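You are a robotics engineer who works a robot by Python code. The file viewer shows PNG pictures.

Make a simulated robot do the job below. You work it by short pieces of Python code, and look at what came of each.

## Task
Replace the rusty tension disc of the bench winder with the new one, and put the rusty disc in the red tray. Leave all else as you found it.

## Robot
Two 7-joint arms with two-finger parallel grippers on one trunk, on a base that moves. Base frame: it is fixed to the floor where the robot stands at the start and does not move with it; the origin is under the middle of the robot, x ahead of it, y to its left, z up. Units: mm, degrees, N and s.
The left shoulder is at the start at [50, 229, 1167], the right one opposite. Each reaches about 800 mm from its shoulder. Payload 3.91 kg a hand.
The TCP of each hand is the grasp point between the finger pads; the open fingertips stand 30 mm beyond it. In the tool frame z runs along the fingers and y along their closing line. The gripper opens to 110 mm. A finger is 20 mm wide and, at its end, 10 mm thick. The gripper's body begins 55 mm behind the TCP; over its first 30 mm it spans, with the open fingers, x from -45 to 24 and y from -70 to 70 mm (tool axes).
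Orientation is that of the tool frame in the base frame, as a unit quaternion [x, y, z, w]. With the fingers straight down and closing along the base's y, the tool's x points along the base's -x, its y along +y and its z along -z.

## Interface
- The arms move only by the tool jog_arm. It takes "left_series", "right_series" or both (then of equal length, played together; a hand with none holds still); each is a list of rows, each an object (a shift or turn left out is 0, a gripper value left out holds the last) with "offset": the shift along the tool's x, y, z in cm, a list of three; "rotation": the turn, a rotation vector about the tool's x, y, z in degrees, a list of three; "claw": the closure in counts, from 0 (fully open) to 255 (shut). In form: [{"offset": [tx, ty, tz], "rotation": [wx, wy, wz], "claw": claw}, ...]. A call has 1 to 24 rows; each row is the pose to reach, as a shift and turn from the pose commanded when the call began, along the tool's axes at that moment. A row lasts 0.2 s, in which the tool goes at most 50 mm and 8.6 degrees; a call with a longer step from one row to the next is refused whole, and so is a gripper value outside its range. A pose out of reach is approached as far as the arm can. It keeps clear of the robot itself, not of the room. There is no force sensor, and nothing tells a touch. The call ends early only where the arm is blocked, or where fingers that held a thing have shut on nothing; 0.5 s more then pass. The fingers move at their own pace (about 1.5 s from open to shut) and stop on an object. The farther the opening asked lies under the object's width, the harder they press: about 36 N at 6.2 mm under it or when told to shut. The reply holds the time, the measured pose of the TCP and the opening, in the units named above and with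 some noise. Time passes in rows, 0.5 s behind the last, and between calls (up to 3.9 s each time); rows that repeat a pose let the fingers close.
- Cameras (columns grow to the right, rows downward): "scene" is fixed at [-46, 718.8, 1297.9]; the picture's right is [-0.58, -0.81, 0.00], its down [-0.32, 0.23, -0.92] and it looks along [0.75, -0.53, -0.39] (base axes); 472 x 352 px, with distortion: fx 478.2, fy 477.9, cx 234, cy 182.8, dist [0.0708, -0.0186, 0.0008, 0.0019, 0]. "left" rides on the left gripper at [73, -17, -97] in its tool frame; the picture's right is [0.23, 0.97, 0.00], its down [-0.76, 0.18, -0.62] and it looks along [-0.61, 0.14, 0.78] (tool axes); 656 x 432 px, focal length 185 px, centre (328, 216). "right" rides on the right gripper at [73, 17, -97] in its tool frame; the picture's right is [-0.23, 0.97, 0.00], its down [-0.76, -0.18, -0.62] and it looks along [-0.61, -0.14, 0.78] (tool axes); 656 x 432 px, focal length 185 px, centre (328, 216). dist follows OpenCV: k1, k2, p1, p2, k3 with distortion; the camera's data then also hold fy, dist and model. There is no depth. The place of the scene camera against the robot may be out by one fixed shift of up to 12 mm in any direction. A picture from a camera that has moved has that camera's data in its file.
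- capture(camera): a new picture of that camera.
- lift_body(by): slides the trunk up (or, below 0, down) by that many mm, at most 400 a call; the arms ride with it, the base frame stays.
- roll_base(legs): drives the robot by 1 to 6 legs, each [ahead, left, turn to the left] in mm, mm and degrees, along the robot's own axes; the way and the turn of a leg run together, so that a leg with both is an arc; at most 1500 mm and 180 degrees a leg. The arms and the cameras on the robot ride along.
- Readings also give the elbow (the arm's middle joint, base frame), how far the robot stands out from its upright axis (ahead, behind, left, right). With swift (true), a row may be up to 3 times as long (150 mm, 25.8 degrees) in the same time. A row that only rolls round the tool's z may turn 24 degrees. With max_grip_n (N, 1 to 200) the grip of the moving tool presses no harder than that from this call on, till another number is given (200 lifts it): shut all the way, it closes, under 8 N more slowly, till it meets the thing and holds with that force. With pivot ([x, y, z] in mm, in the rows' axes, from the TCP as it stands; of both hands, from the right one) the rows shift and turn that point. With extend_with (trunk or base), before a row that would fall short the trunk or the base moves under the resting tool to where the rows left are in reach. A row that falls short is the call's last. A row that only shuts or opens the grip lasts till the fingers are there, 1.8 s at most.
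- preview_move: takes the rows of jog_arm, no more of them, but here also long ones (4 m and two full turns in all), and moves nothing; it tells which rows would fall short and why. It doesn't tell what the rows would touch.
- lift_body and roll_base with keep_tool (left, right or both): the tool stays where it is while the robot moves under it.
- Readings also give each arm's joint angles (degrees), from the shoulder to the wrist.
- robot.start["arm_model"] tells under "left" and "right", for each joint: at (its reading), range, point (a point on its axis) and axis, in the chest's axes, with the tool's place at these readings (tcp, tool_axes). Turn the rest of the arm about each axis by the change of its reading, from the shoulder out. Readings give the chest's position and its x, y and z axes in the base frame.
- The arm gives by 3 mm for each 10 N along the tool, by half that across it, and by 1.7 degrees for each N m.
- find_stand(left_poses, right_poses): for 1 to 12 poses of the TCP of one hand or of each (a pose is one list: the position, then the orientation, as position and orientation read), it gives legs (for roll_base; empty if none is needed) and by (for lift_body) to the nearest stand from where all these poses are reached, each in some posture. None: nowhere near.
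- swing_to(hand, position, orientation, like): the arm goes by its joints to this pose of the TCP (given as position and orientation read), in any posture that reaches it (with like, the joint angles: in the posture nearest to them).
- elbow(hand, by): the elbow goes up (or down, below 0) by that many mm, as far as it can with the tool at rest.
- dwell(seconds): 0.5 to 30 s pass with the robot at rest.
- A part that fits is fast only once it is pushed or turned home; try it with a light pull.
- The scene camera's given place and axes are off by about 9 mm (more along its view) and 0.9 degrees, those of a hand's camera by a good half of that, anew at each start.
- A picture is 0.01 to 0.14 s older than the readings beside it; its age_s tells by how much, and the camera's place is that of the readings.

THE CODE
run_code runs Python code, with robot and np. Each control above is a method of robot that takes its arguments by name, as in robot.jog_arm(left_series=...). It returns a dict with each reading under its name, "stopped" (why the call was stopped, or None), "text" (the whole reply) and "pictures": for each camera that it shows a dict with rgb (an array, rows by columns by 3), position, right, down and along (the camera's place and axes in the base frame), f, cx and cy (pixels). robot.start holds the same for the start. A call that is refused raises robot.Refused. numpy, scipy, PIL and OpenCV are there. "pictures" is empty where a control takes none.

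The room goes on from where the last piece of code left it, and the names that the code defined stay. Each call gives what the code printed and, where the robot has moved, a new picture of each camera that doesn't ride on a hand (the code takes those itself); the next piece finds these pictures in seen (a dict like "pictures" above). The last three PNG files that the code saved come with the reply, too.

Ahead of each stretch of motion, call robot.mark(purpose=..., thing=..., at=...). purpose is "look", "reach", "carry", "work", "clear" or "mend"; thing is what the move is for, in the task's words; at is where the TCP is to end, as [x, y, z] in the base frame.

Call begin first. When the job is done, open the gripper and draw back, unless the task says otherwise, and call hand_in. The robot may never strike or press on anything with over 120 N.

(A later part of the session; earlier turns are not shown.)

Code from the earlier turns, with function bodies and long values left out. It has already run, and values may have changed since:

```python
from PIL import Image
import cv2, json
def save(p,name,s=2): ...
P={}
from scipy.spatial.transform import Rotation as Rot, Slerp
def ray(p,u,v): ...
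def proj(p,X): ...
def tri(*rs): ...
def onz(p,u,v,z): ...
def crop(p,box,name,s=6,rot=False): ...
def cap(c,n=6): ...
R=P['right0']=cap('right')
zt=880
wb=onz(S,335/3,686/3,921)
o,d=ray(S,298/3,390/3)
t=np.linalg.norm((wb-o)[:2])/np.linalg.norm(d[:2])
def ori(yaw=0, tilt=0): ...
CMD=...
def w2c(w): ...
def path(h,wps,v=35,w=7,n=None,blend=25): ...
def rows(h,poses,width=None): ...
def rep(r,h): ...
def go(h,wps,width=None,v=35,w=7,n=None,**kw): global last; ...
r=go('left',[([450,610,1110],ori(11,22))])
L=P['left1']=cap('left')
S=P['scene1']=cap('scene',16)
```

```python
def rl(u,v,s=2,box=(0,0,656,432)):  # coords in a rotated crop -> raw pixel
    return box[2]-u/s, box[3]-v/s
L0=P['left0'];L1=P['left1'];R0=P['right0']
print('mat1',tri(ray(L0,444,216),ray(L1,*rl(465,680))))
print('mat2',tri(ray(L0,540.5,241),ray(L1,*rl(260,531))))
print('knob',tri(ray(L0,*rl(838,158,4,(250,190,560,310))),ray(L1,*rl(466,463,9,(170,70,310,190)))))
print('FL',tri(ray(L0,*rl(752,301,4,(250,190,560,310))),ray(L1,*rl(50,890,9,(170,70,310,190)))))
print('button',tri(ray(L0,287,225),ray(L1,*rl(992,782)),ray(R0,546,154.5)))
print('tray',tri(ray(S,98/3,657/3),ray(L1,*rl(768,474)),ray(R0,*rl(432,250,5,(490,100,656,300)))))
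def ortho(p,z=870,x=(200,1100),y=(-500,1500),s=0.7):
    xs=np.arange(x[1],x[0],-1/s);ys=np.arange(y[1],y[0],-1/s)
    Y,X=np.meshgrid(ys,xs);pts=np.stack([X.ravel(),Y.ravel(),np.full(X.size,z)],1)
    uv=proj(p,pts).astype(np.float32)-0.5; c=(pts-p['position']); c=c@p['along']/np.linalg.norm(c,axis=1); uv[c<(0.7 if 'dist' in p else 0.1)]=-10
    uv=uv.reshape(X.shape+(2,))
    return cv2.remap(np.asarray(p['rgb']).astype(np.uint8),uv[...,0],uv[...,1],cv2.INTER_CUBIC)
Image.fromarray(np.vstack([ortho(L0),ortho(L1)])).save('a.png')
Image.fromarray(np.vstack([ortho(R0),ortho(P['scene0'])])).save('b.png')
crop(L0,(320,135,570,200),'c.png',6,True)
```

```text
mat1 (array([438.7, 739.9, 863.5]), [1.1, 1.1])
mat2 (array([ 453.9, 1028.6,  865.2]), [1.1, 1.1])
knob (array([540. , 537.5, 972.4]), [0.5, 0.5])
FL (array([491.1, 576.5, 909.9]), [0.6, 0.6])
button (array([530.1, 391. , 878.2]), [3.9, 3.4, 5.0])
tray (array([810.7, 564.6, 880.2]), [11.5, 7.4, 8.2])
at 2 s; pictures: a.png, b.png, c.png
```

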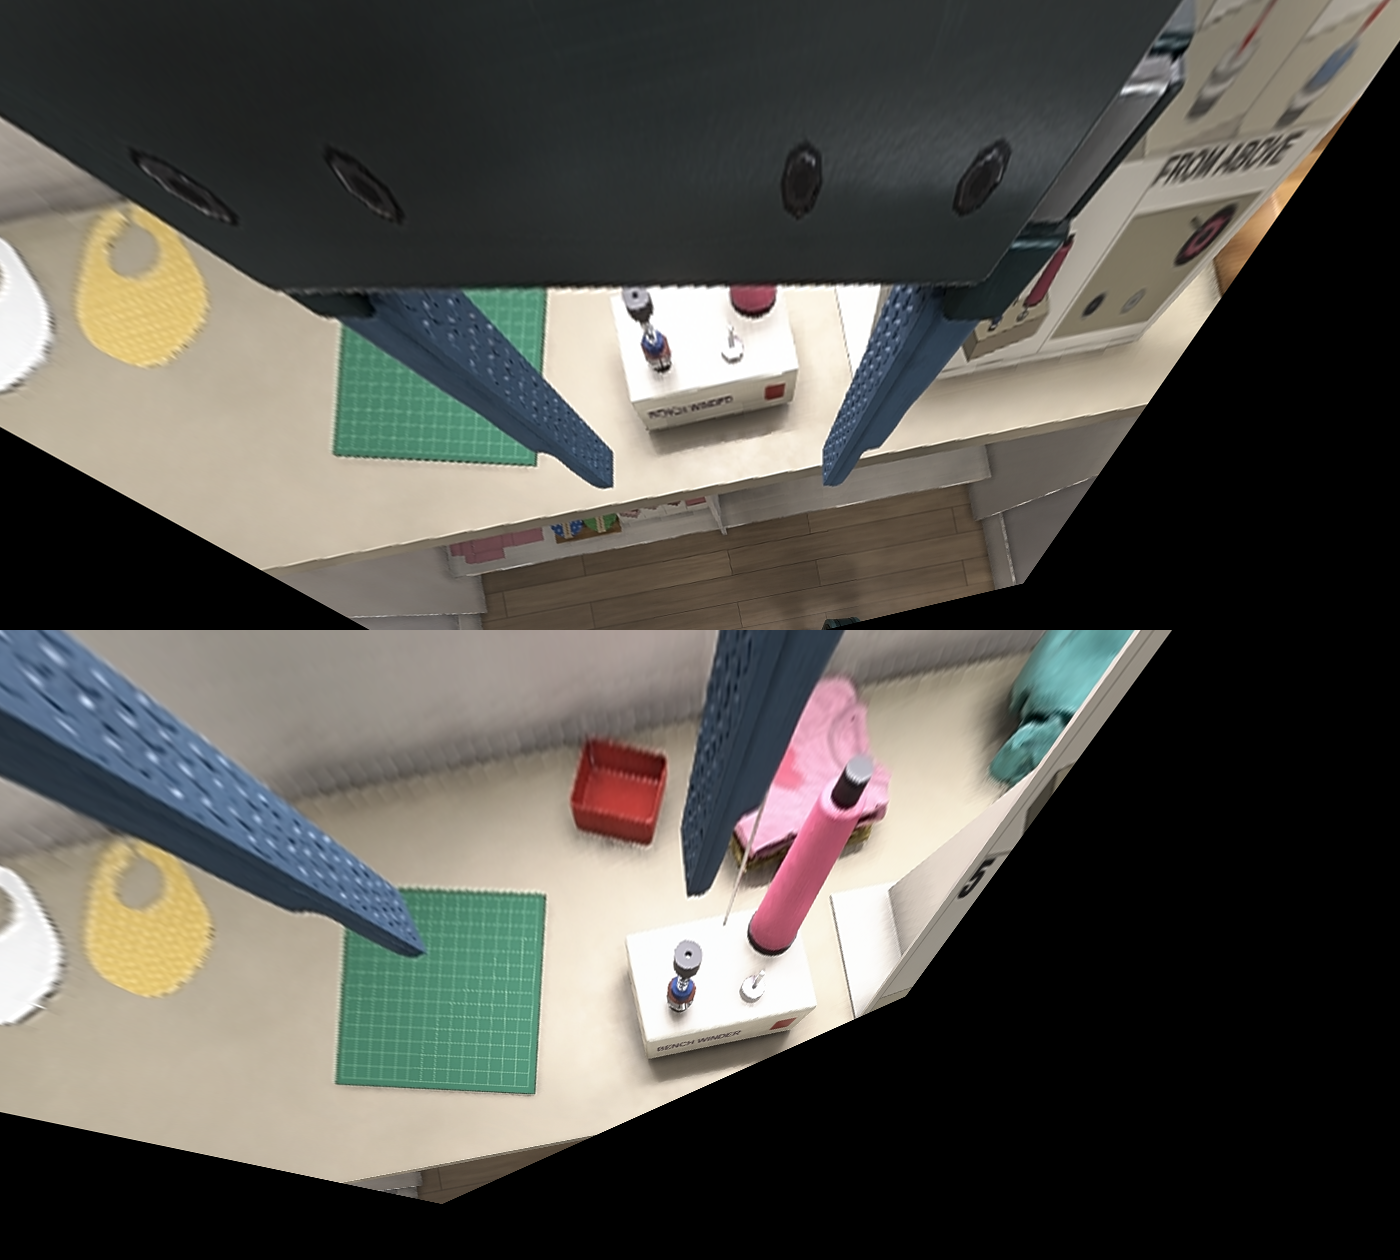

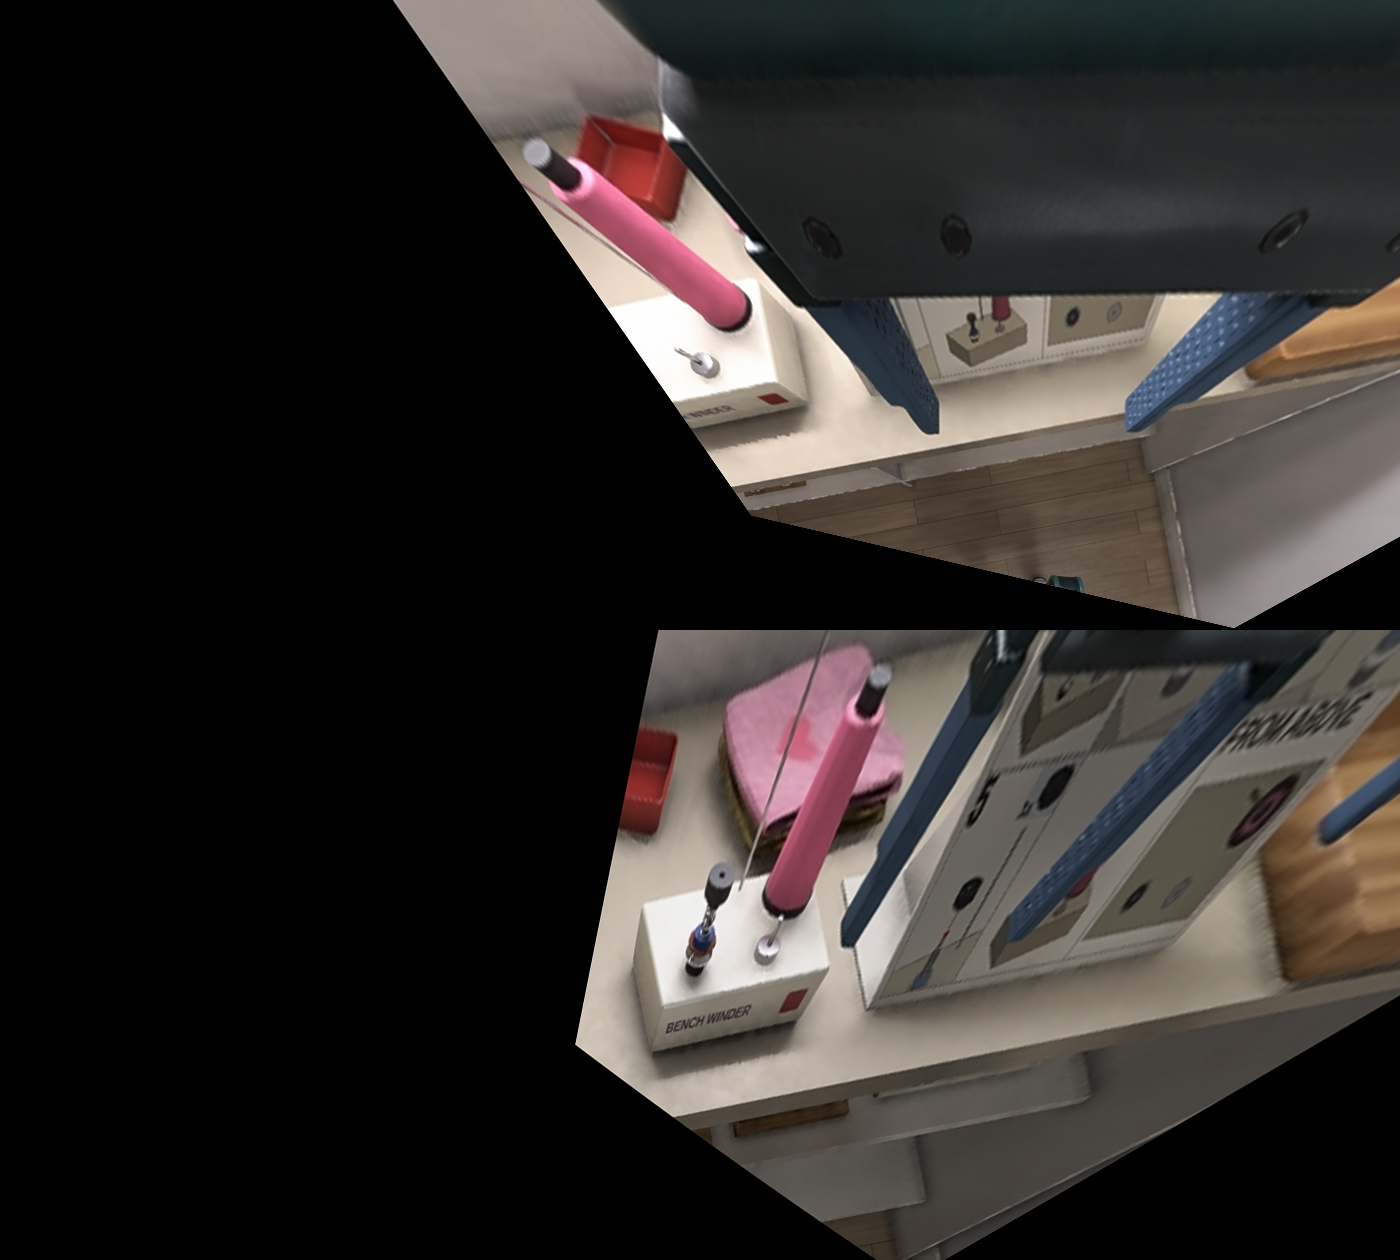

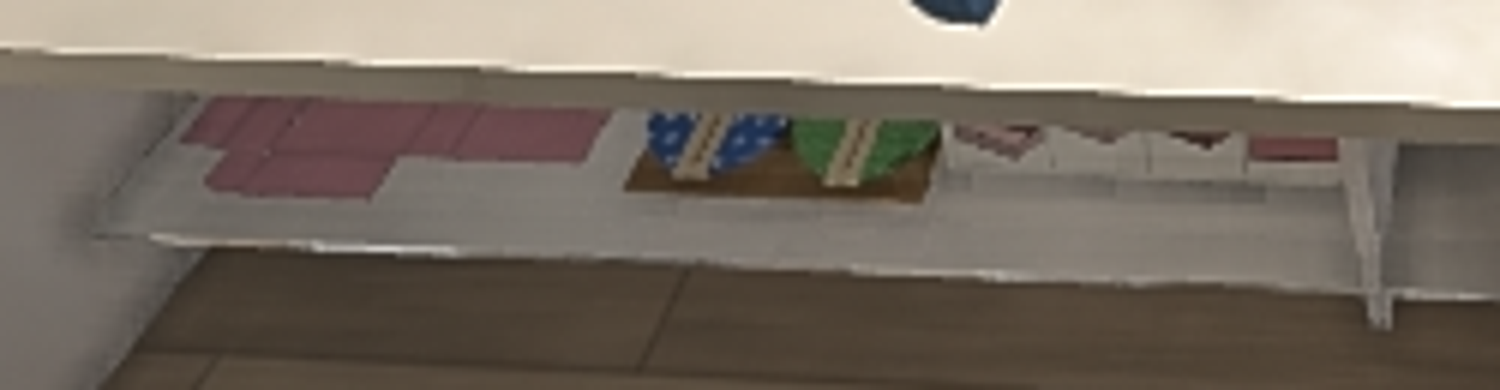

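```python
robot.mark(purpose='look',thing='new tension disc',at=[450,610,1110])
r=robot.jog_arm(left_series=[{'claw':w2c(54)}]);rep(r,'left')
L=P['left2']=cap('left',10)
crop(L,(0,0,656,432),'a.png',2,True)
crop(L,(370,180,450,240),'b.png',12,True)
```

```text
left t 3.0 stop None pos [449.5, 609.8, 1108.9] cmd [ 450.  610. 1110.] q [-0.094, 0.977, 0.017, 0.191] w 54.0 J [-11.1, 108.9, 9.4, 75.1, 108.8, -70.4, -0.2] elb [90.1, 522.3, 1265.9]
at 3 s; pictures: scene, a.png, b.png
```

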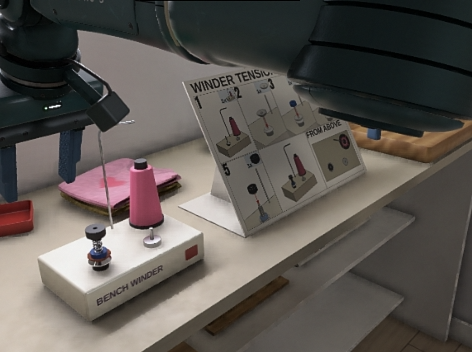

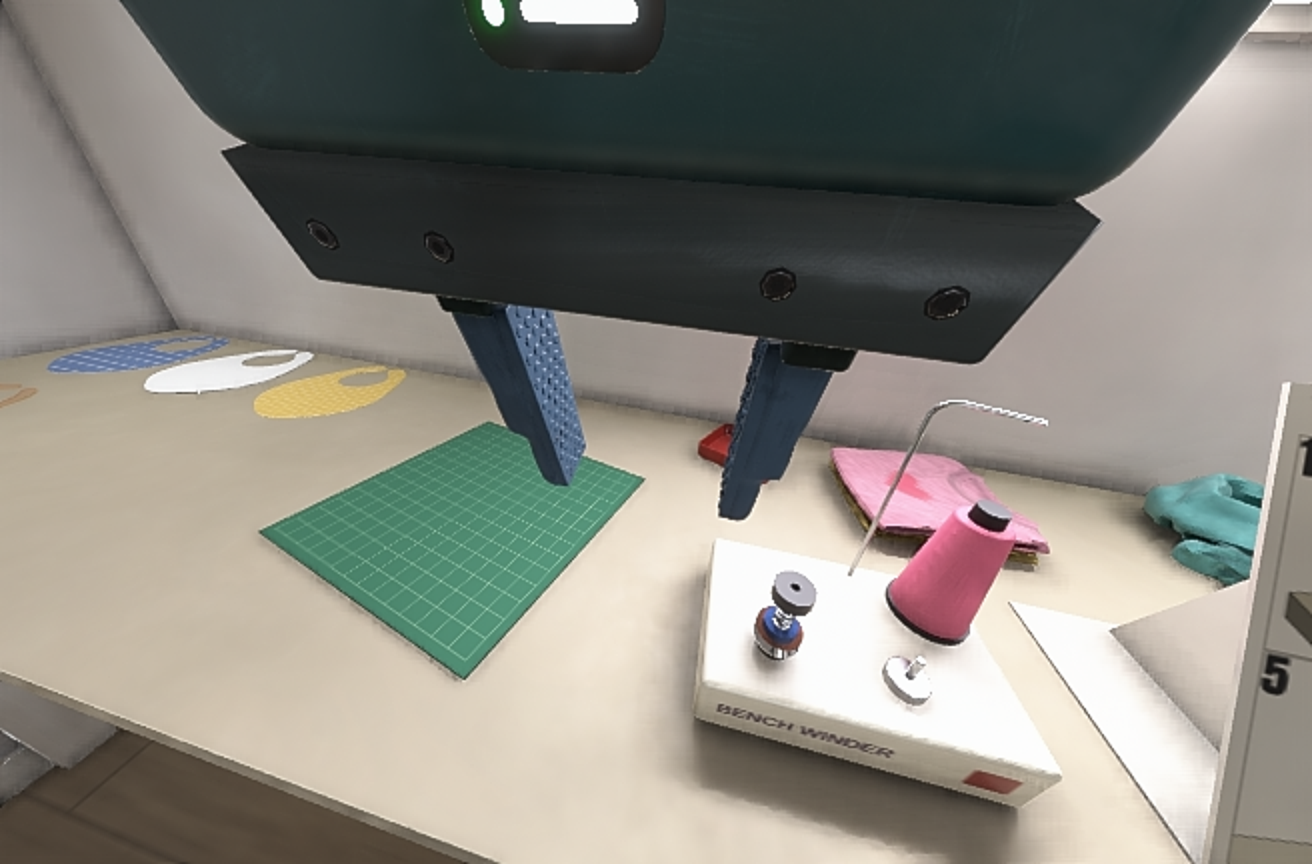

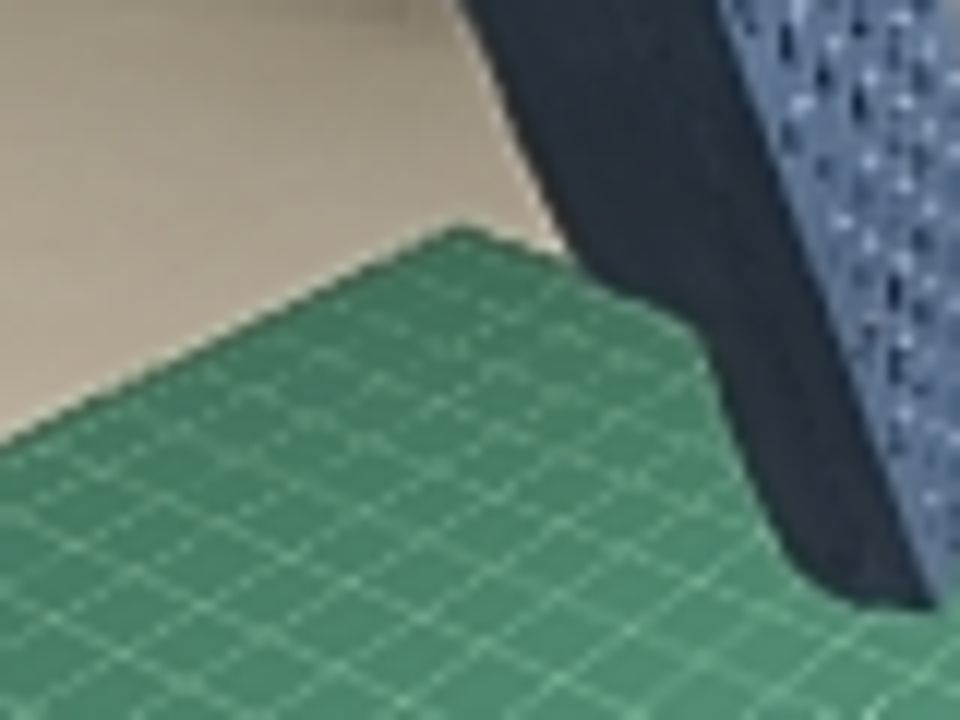

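```python
a=ortho(L,930,(510,570),(505,565),10);b=ortho(L,918,(530,590),(415,475),10);c=ortho(L,972,(510,570),(505,565),10)
Image.fromarray(np.hstack([a,b,c])).save('a.png')
crop(P['scene0'],(330,70,472,180),'b.png',8)
# rectify card's top view
src=np.float32([rl(u,v,5,(0,190,200,400)) for u,v in [(542,699),(893,706),(772,908),(450,900)]])-0.5
H=cv2.getPerspectiveTransform(src,np.float32([[0,0],[840,0],[840,520],[0,520]]))
a=cv2.warpPerspective(L0['rgb'].astype(np.uint8),H,(840,520),flags=cv2.INTER_CUBIC)
b=ortho(L,912,(460,680),(340,620),520/220)
Image.fromarray(np.hstack([a,b[:520]])).save('c.png')
```

```text
at 3 s; pictures: a.png, b.png, c.png
```

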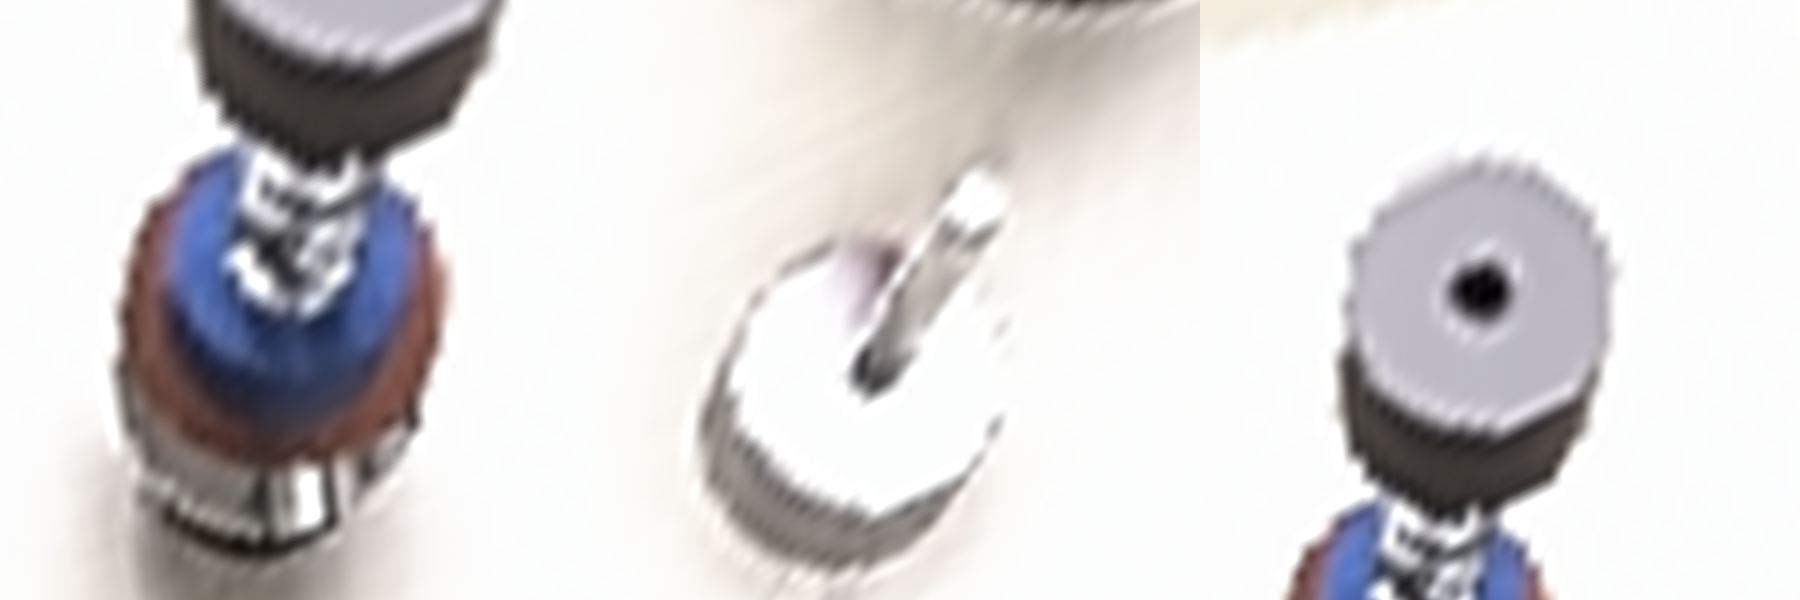

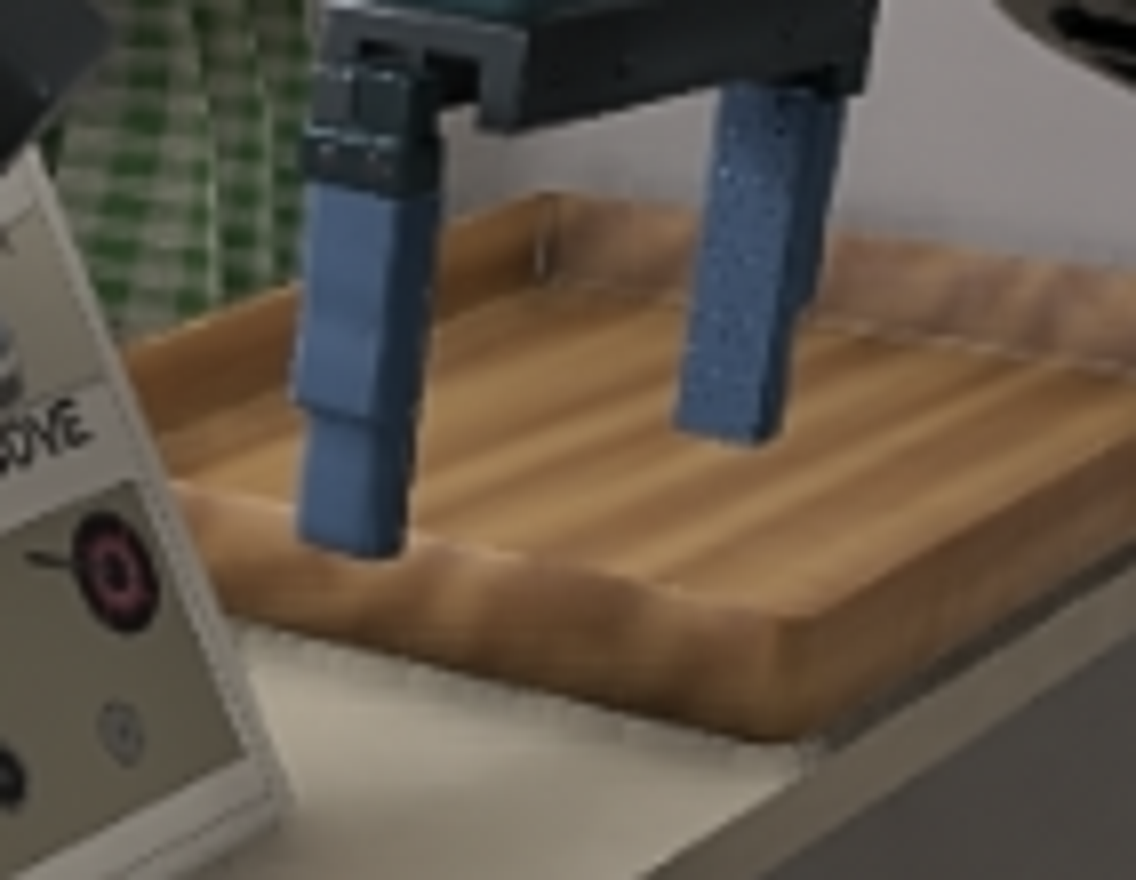

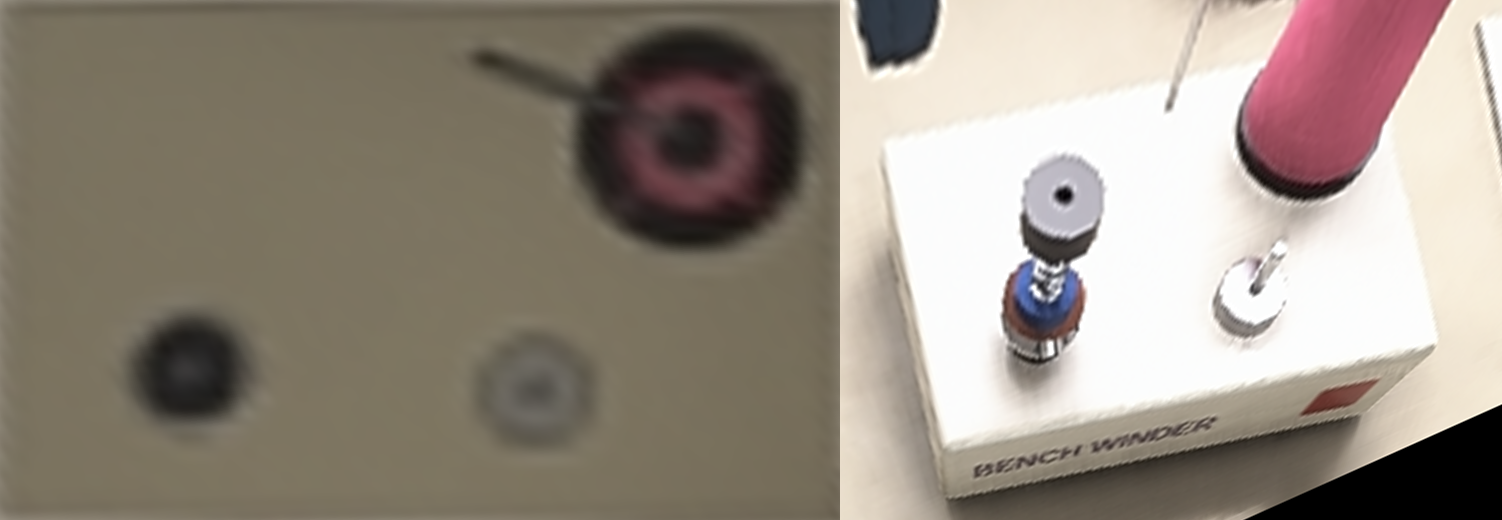

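```python
tg=[([520,-290,1100],ori(-10,20))]
print(robot.preview_move(right_series=rows('right',path('right',tg)))['text'])
robot.mark(purpose='look',thing='new tension disc',at=tg[-1][0])
r=go('right',tg,width=54)
R=P['right1']=cap('right');S=P['scene2']=cap('scene')
crop(R,(0,0,656,432),'a.png',2,True)
```

```text
every row is in reach
right t 5.9 stop None pos [521.9, -290.4, 1100.5] cmd [ 520. -290. 1100.] q [0.087, 0.981, -0.015, 0.171] w 54.4 J [97.1, 54.8, -78.8, 99.0, -99.3, 94.5, -127.2] elb [243.2, -470.5, 1193.0]
at 6 s; pictures: scene, a.png
```

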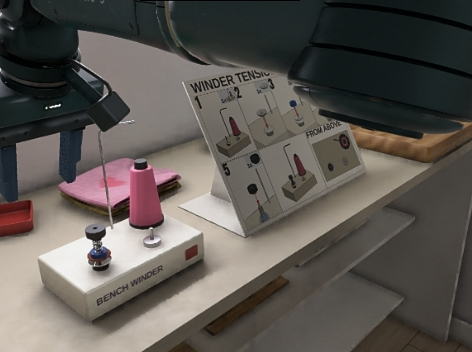

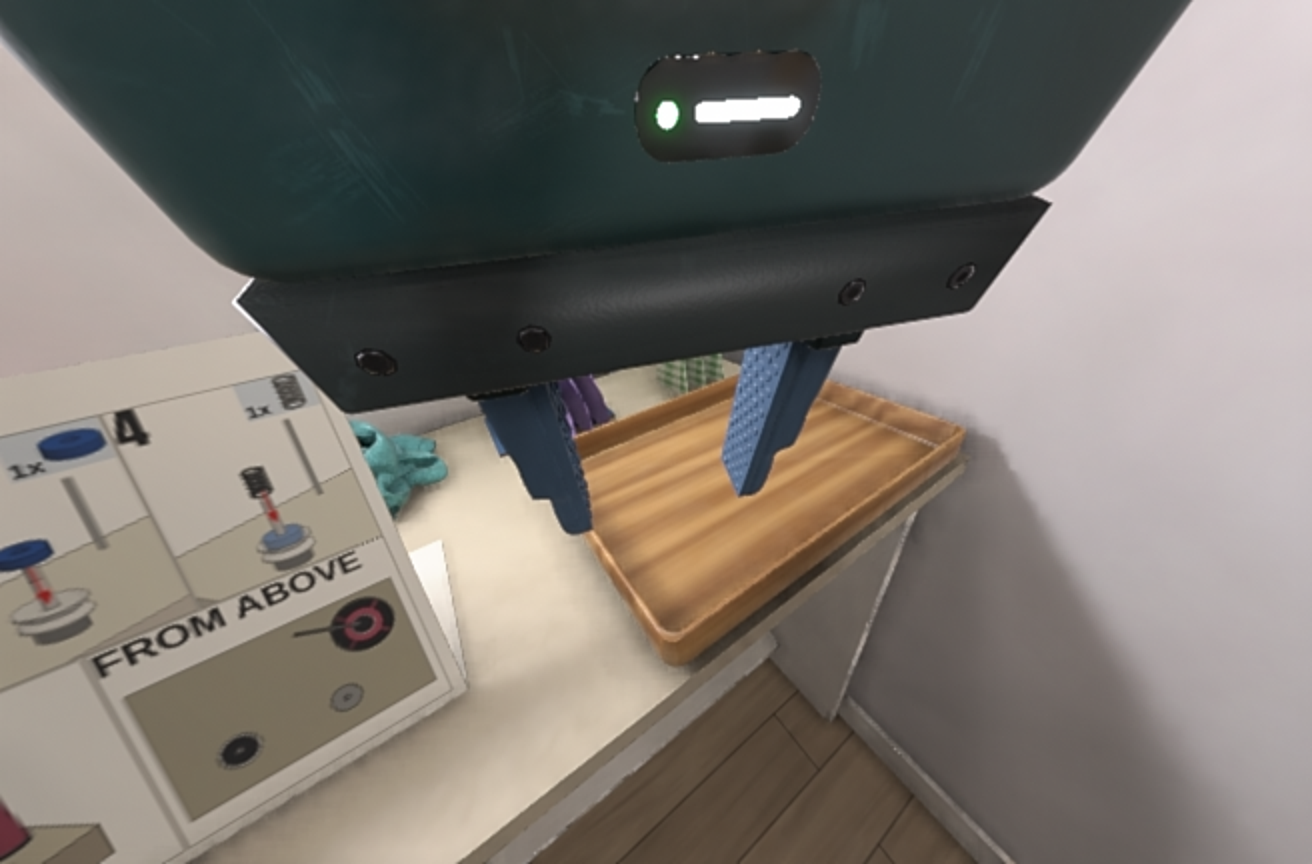

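```python
def sync(r):
    for h in ['left','right']: CMD[h]=[np.array(r[h+'_position'],float),Rot.from_quat(r[h+'_orientation'])]
robot.mark(purpose='reach',thing='bench winder',at=[700,920,1110])
r=robot.roll_base(legs=[[48,461,-15]]);print(r['text']);sync(r)
L=P['left3']=cap('left');R=P['right2']=cap('right')
crop(L,(0,0,656,432),'a.png',2,True);crop(R,(0,0,656,432),'b.png',2,True)
```

```text
time_s: 10.6
left_position: [702.4, 920.5, 1110.3]
left_orientation: [0.037, 0.981, -0.008, 0.192]
left_gripper_width: 54.0
left_joint angles: [-11.1, 109.1, 9.5, 75.0, 108.9, -70.6, -0.2]
left_elbow: [329.8, 932.4, 1265.4]
right_position: [534.4, 32.5, 1101.0]
right_orientation: [0.216, 0.961, -0.037, 0.167]
right_gripper_width: 54.4
right_joint angles: [97.1, 54.7, -78.8, 99.0, -99.3, 94.5, -127.2]
right_elbow: [220.1, -66.5, 1192.0]
trunk travel left (down, up): [-386.0, 117.0]
robot x, y, heading: [107.9, 449.8, -15.3]
stands out: [546.0, 295.0, 665.0, 538.0]
chest position: [108.9, 450.6, 1167.0]
chest axes: [[0.9646, -0.2639, 0.0001], [0.2639, 0.9646, 0.0004], [-0.0002, -0.0004, 1.0]]
at 11 s; pictures: scene, a.png, b.png
```

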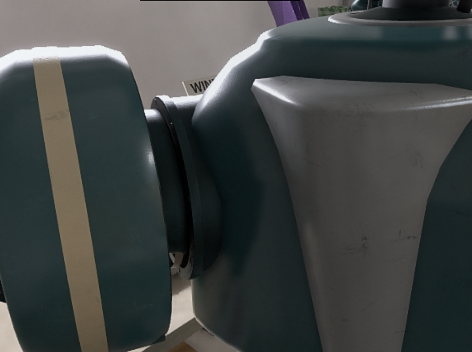

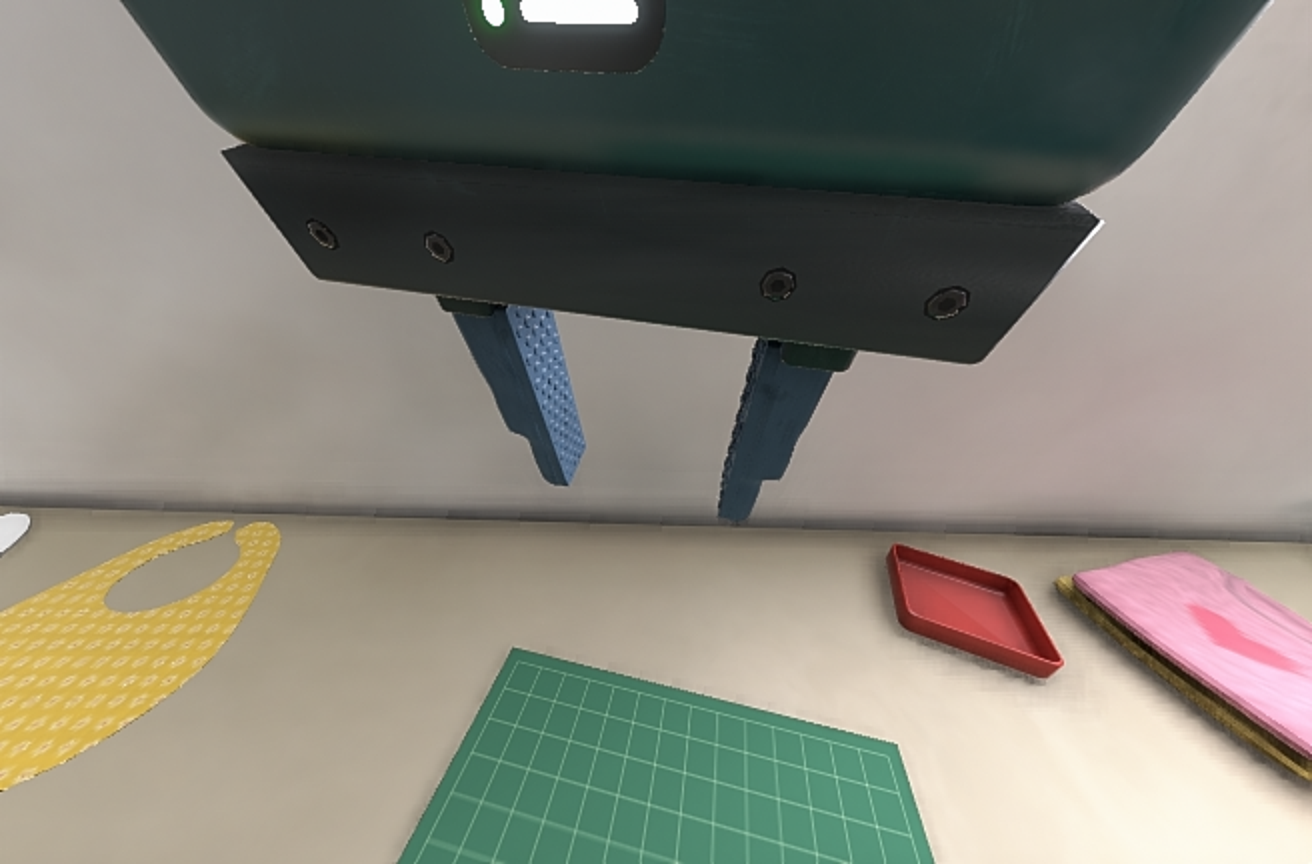

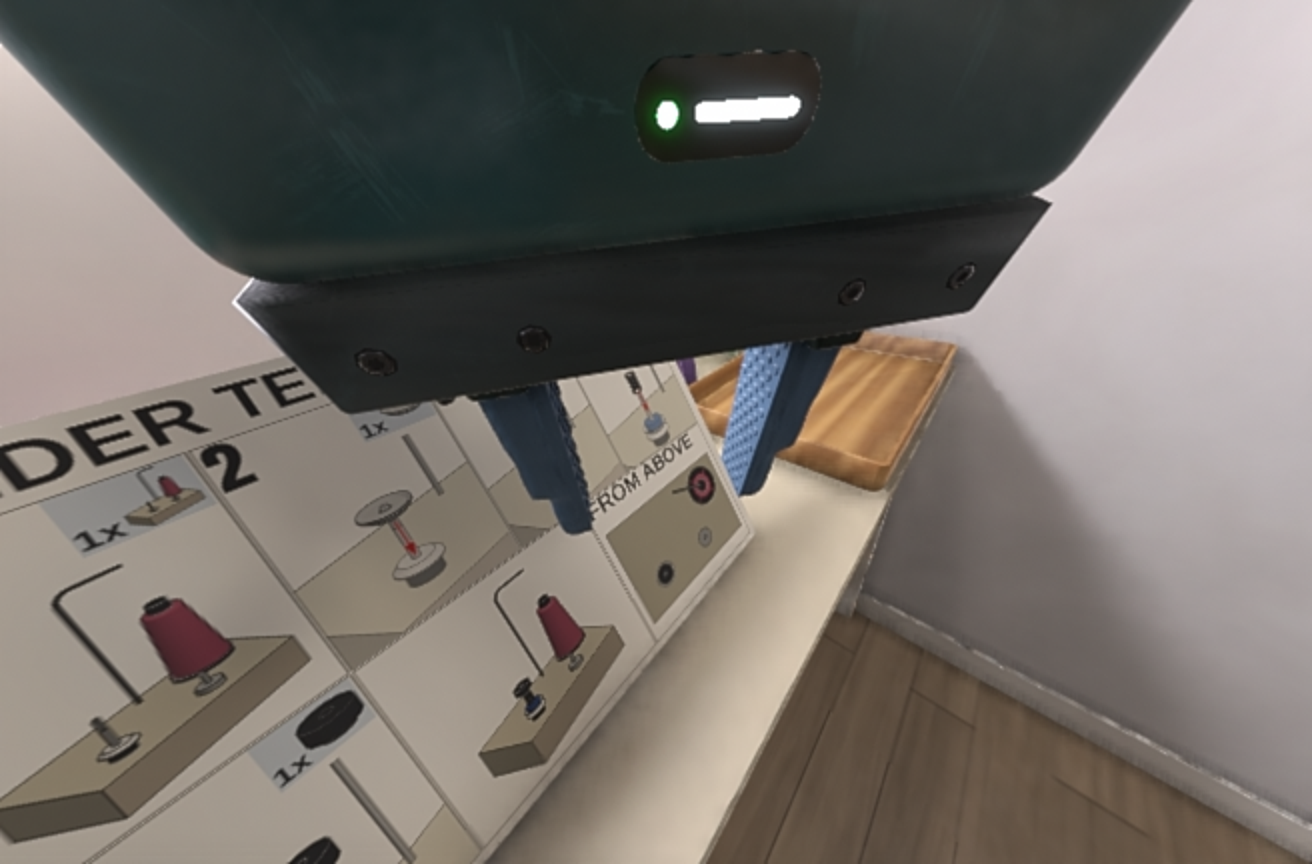

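```python
tg=[([615,690,1085],ori(-25,0))]
print(robot.preview_move(left_series=rows('left',path('left',tg)))['text'])
robot.mark(purpose='reach',thing='bench winder',at=tg[-1][0])
r=go('left',tg)
L=P['left4']=cap('left')
crop(L,(0,0,656,432),'a.png',2,True)
src=np.float32([rl(u,v) for u,v in [(205,430),(425,378),(528,565),(353,672)]])-0.5
H=cv2.getPerspectiveTransform(src,np.float32([[500,100],[950,100],[950,700],[500,700]]))
Image.fromarray(cv2.warpPerspective(np.clip(R['rgb']*1.4,0,255).astype(np.uint8),H,(1500,1200),flags=cv2.INTER_CUBIC)).save('b.png')
```

```text
every row is in reach
left t 12.8 stop None pos [614.7, 689.7, 1085.3] cmd [ 615.  690. 1085.] q [0.215, 0.977, 0.0, -0.001] w 54.0 J [-25.2, 128.0, 22.3, 102.3, 122.2, -76.2, 14.5] elb [377.2, 862.5, 1338.5]
at 13 s; pictures: scene, a.png, b.png
```

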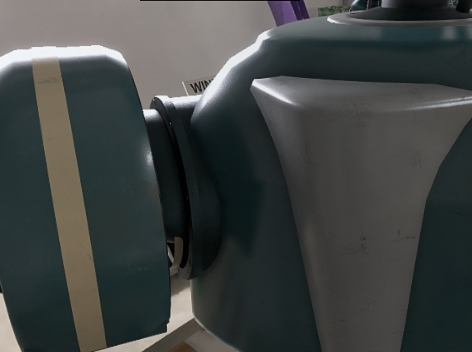

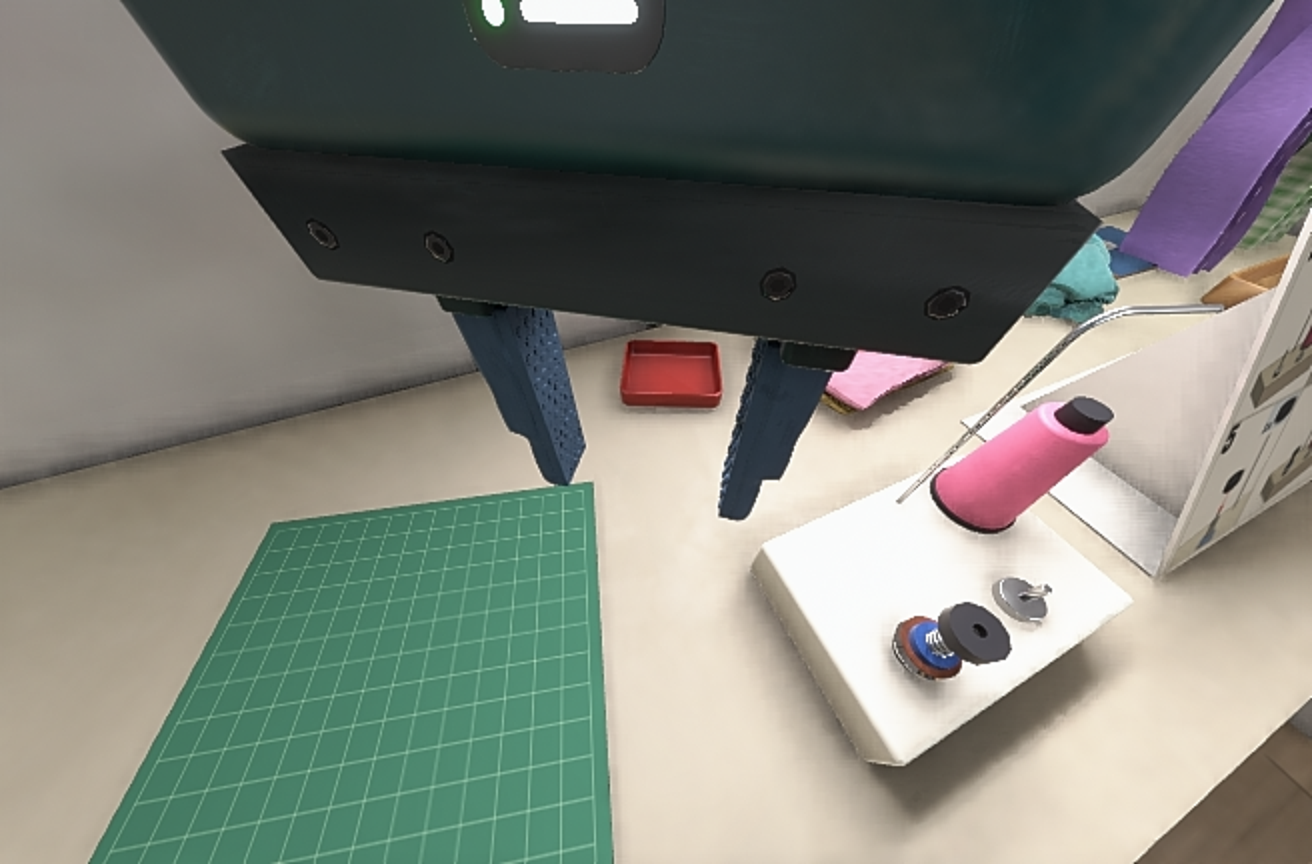

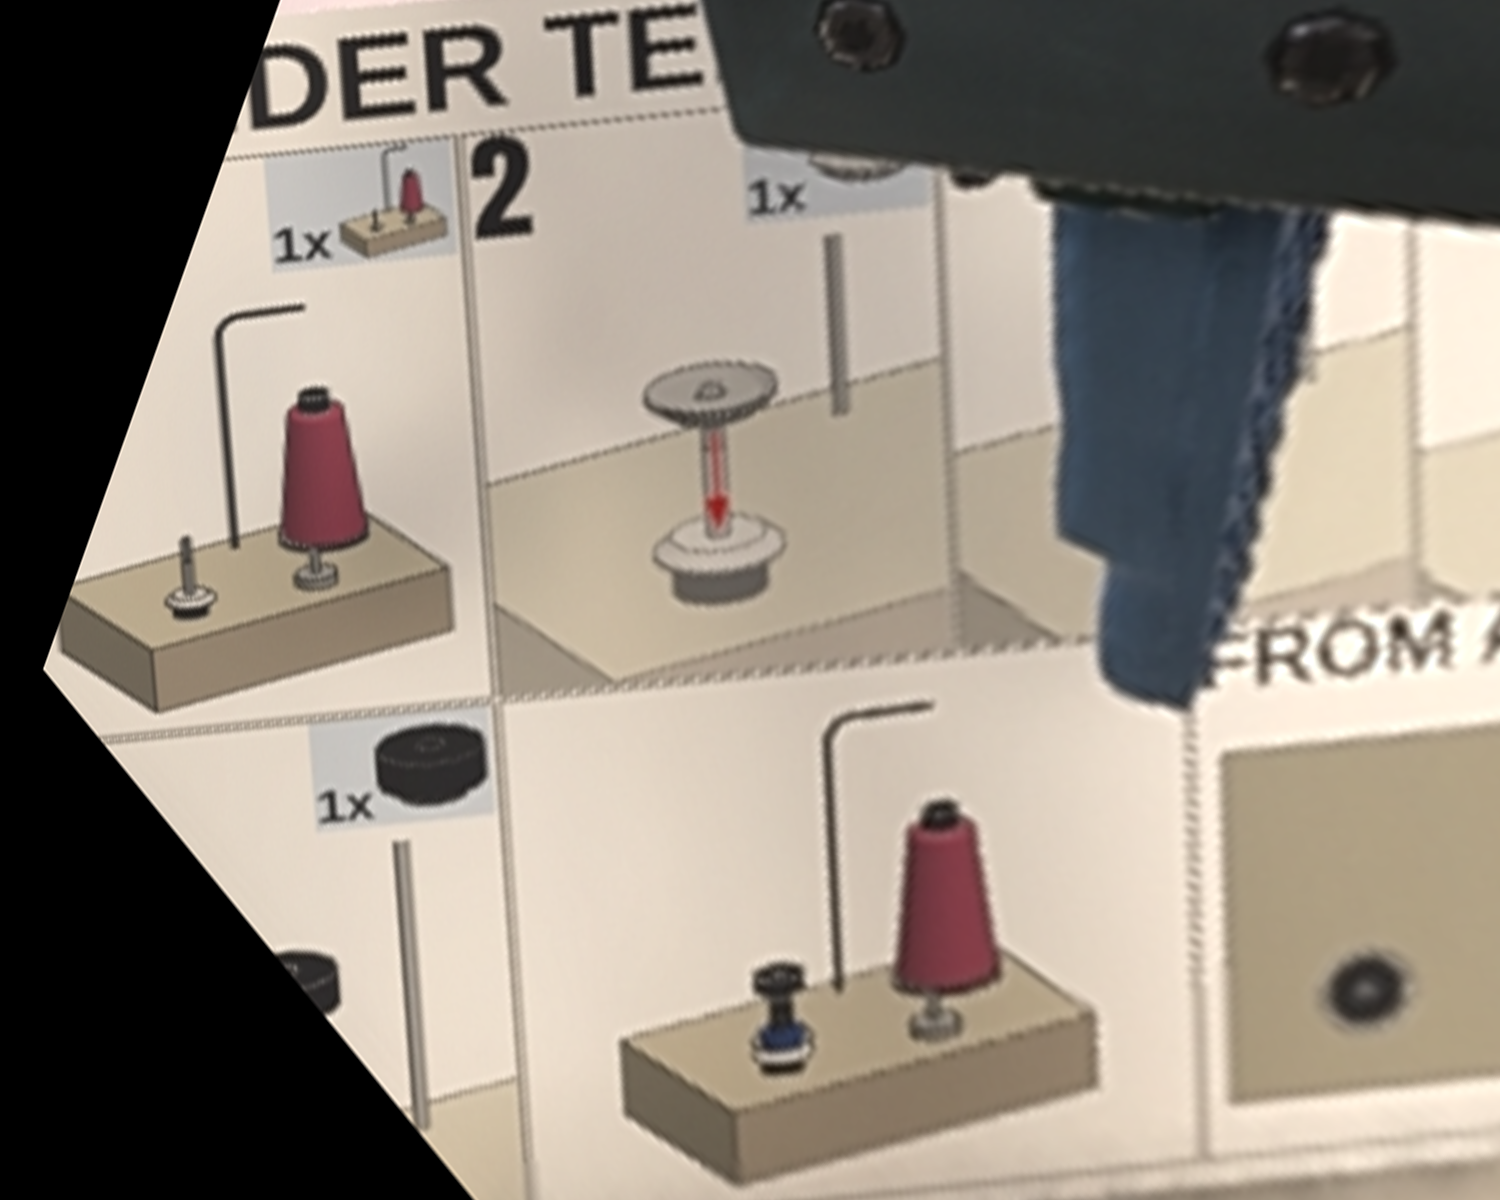

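```python
def rcrop(p,u,v,hw,hh,name,s=10):
    # u,v in the 2x rotated picture
    x,y=rl(u,v);box=(int(x-hw),int(y-hh),int(x+hw),int(y+hh));crop(p,box,name,s,True);return box
print(rcrop(L,1120,255,40,30,'a.png',14))
print(rcrop(P['right1'],510,440,50,40,'b.png',12))
print(onz(L,*rl(1120,255),862),onz(P['right1'],*rl(497,440),862))
```

```text
(56, 274, 136, 334)
(351, 172, 451, 252)
[1024.9 -249.7  862. ] [ 985.9 -184.5  862. ]
at 13 s; pictures: a.png, b.png
```

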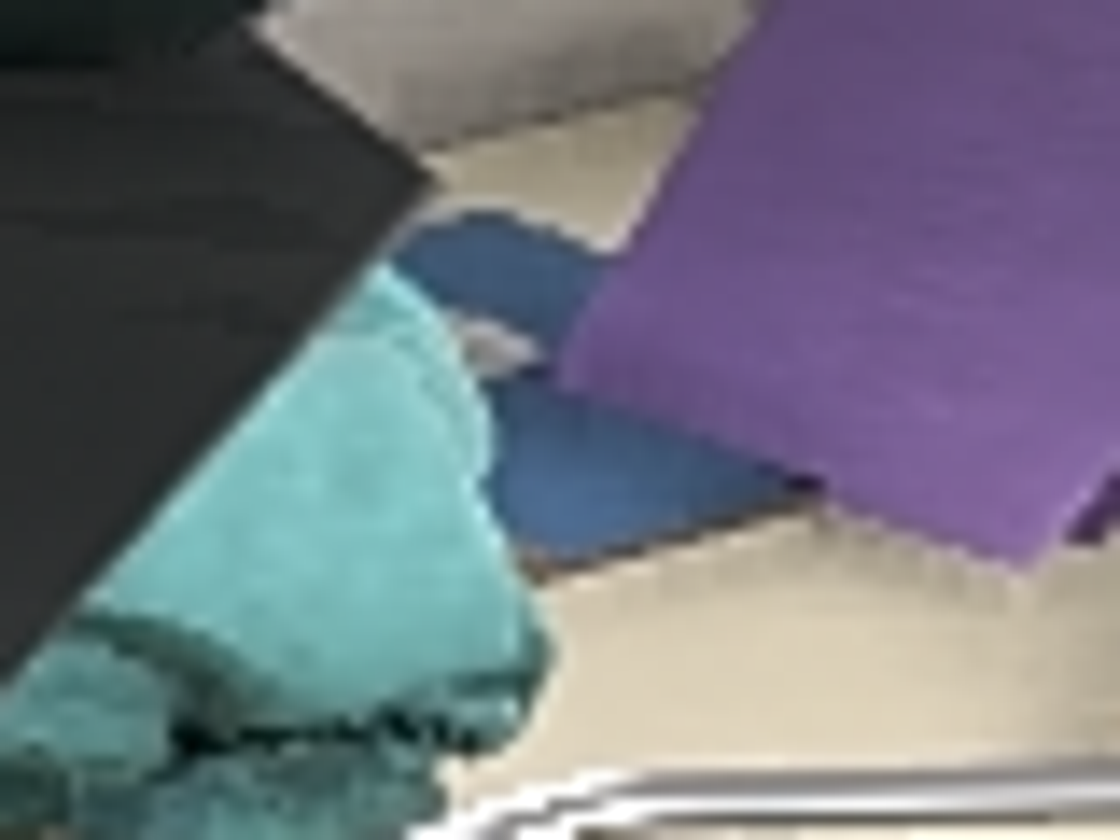

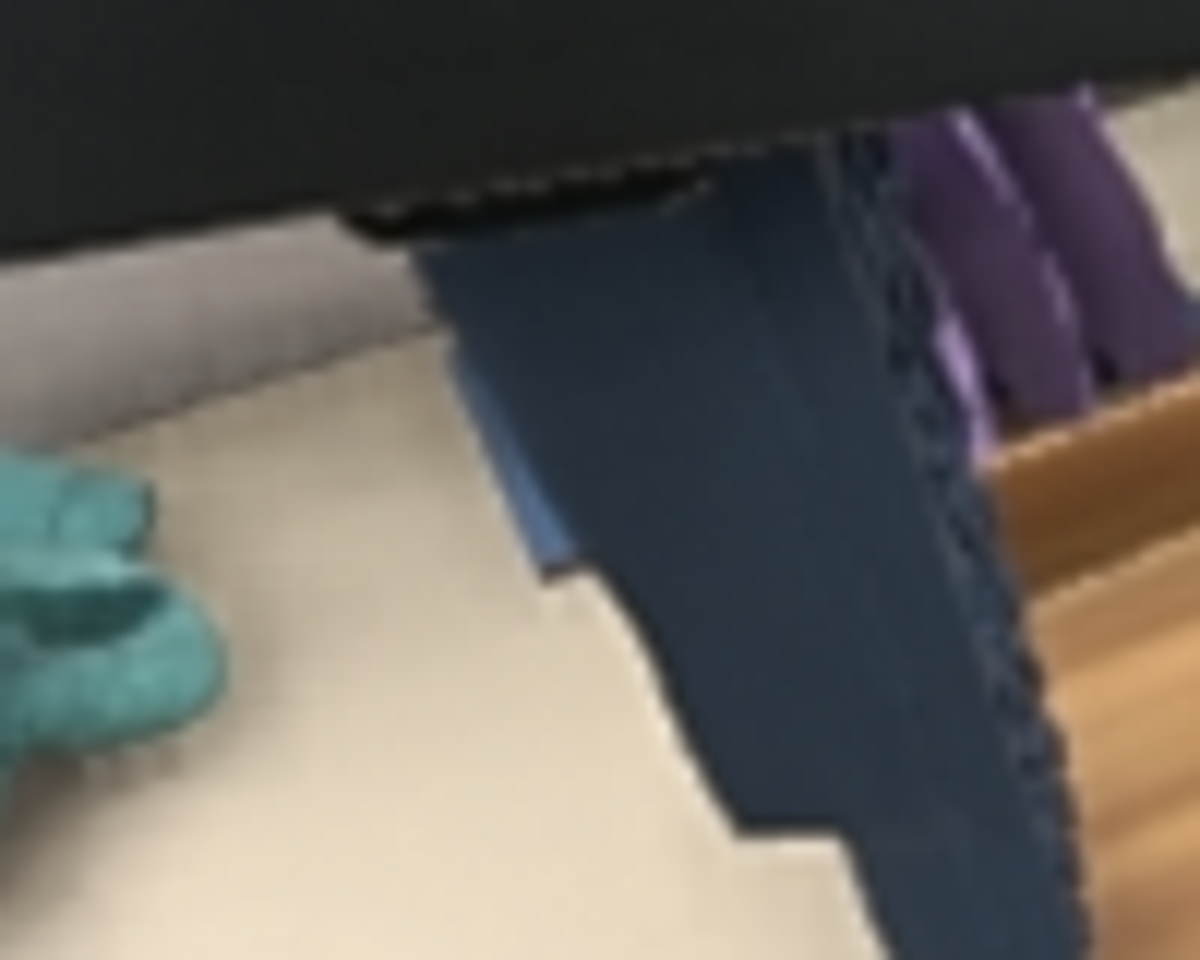

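```python
def leg_to(r,x,y,hd):
    x0,y0,h0=r['robot x, y, heading'];th=np.radians(hd-h0)
    d=Rot.from_euler('z',-(np.radians(h0)+th/2)).apply([x-x0,y-y0,0])[:2]/np.sinc(th/2/np.pi)
    return [float(d[0]),float(d[1]),float(hd-h0)]
tg=[([262,-40,1060],ori(-55,15))]
print(robot.preview_move(right_series=rows('right',path('right',tg)))['text'])
robot.mark(purpose='reach',thing='new tension disc',at=[740,-280,1060])
r=go('right',tg)
lg=leg_to(r,234,-214,50);print(lg)
if not r['stopped']:
    r=robot.roll_base(legs=[lg]);print(r['text']);sync(r)
R=P['right3']=cap('right');crop(R,(0,0,656,432),'a.png',2,True)
```

```text
every row is in reach
right t 15.5 stop None pos [261.7, -37.5, 1060.7] cmd [ 262.  -40. 1060.] q [0.458, 0.879, -0.06, 0.117] w 54.4 J [97.1, 106.3, -77.2, 136.0, -91.5, 99.5, -112.0] elb [-48.5, -57.3, 1162.9]
[-82.1155752438345, -709.1232967605878, 65.3]
time_s: 21.9
left_position: [220.9, 370.6, 1086.0]
left_orientation: [-0.346, 0.938, -0.001, 0.001]
left_gripper_width: 54.0
left_joint angles: [-24.8, 128.5, 21.5, 102.2, 122.8, -75.6, 13.6]
left_elbow: [-32.9, 222.8, 1341.0]
right_position: [740.4, -250.9, 1059.9]
right_orientation: [-0.092, 0.987, 0.013, 0.13]
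right_gripper_width: 54.4
right_joint angles: [97.0, 106.2, -77.2, 136.0, -91.5, 99.5, -112.0]
right_elbow: [630.3, -542.3, 1162.0]
trunk travel left (down, up): [-386.0, 117.0]
robot x, y, heading: [233.4, -188.9, 50.5]
stands out: [473.0, 295.0, 540.0, 595.0]
chest position: [231.9, -190.8, 1165.4]
chest axes: [[0.6361, 0.7716, -0.0003], [-0.7716, 0.6361, 0.0], [0.0002, 0.0002, 1.0]]
cut short: leg 1
at 22 s; pictures: scene, a.png
```

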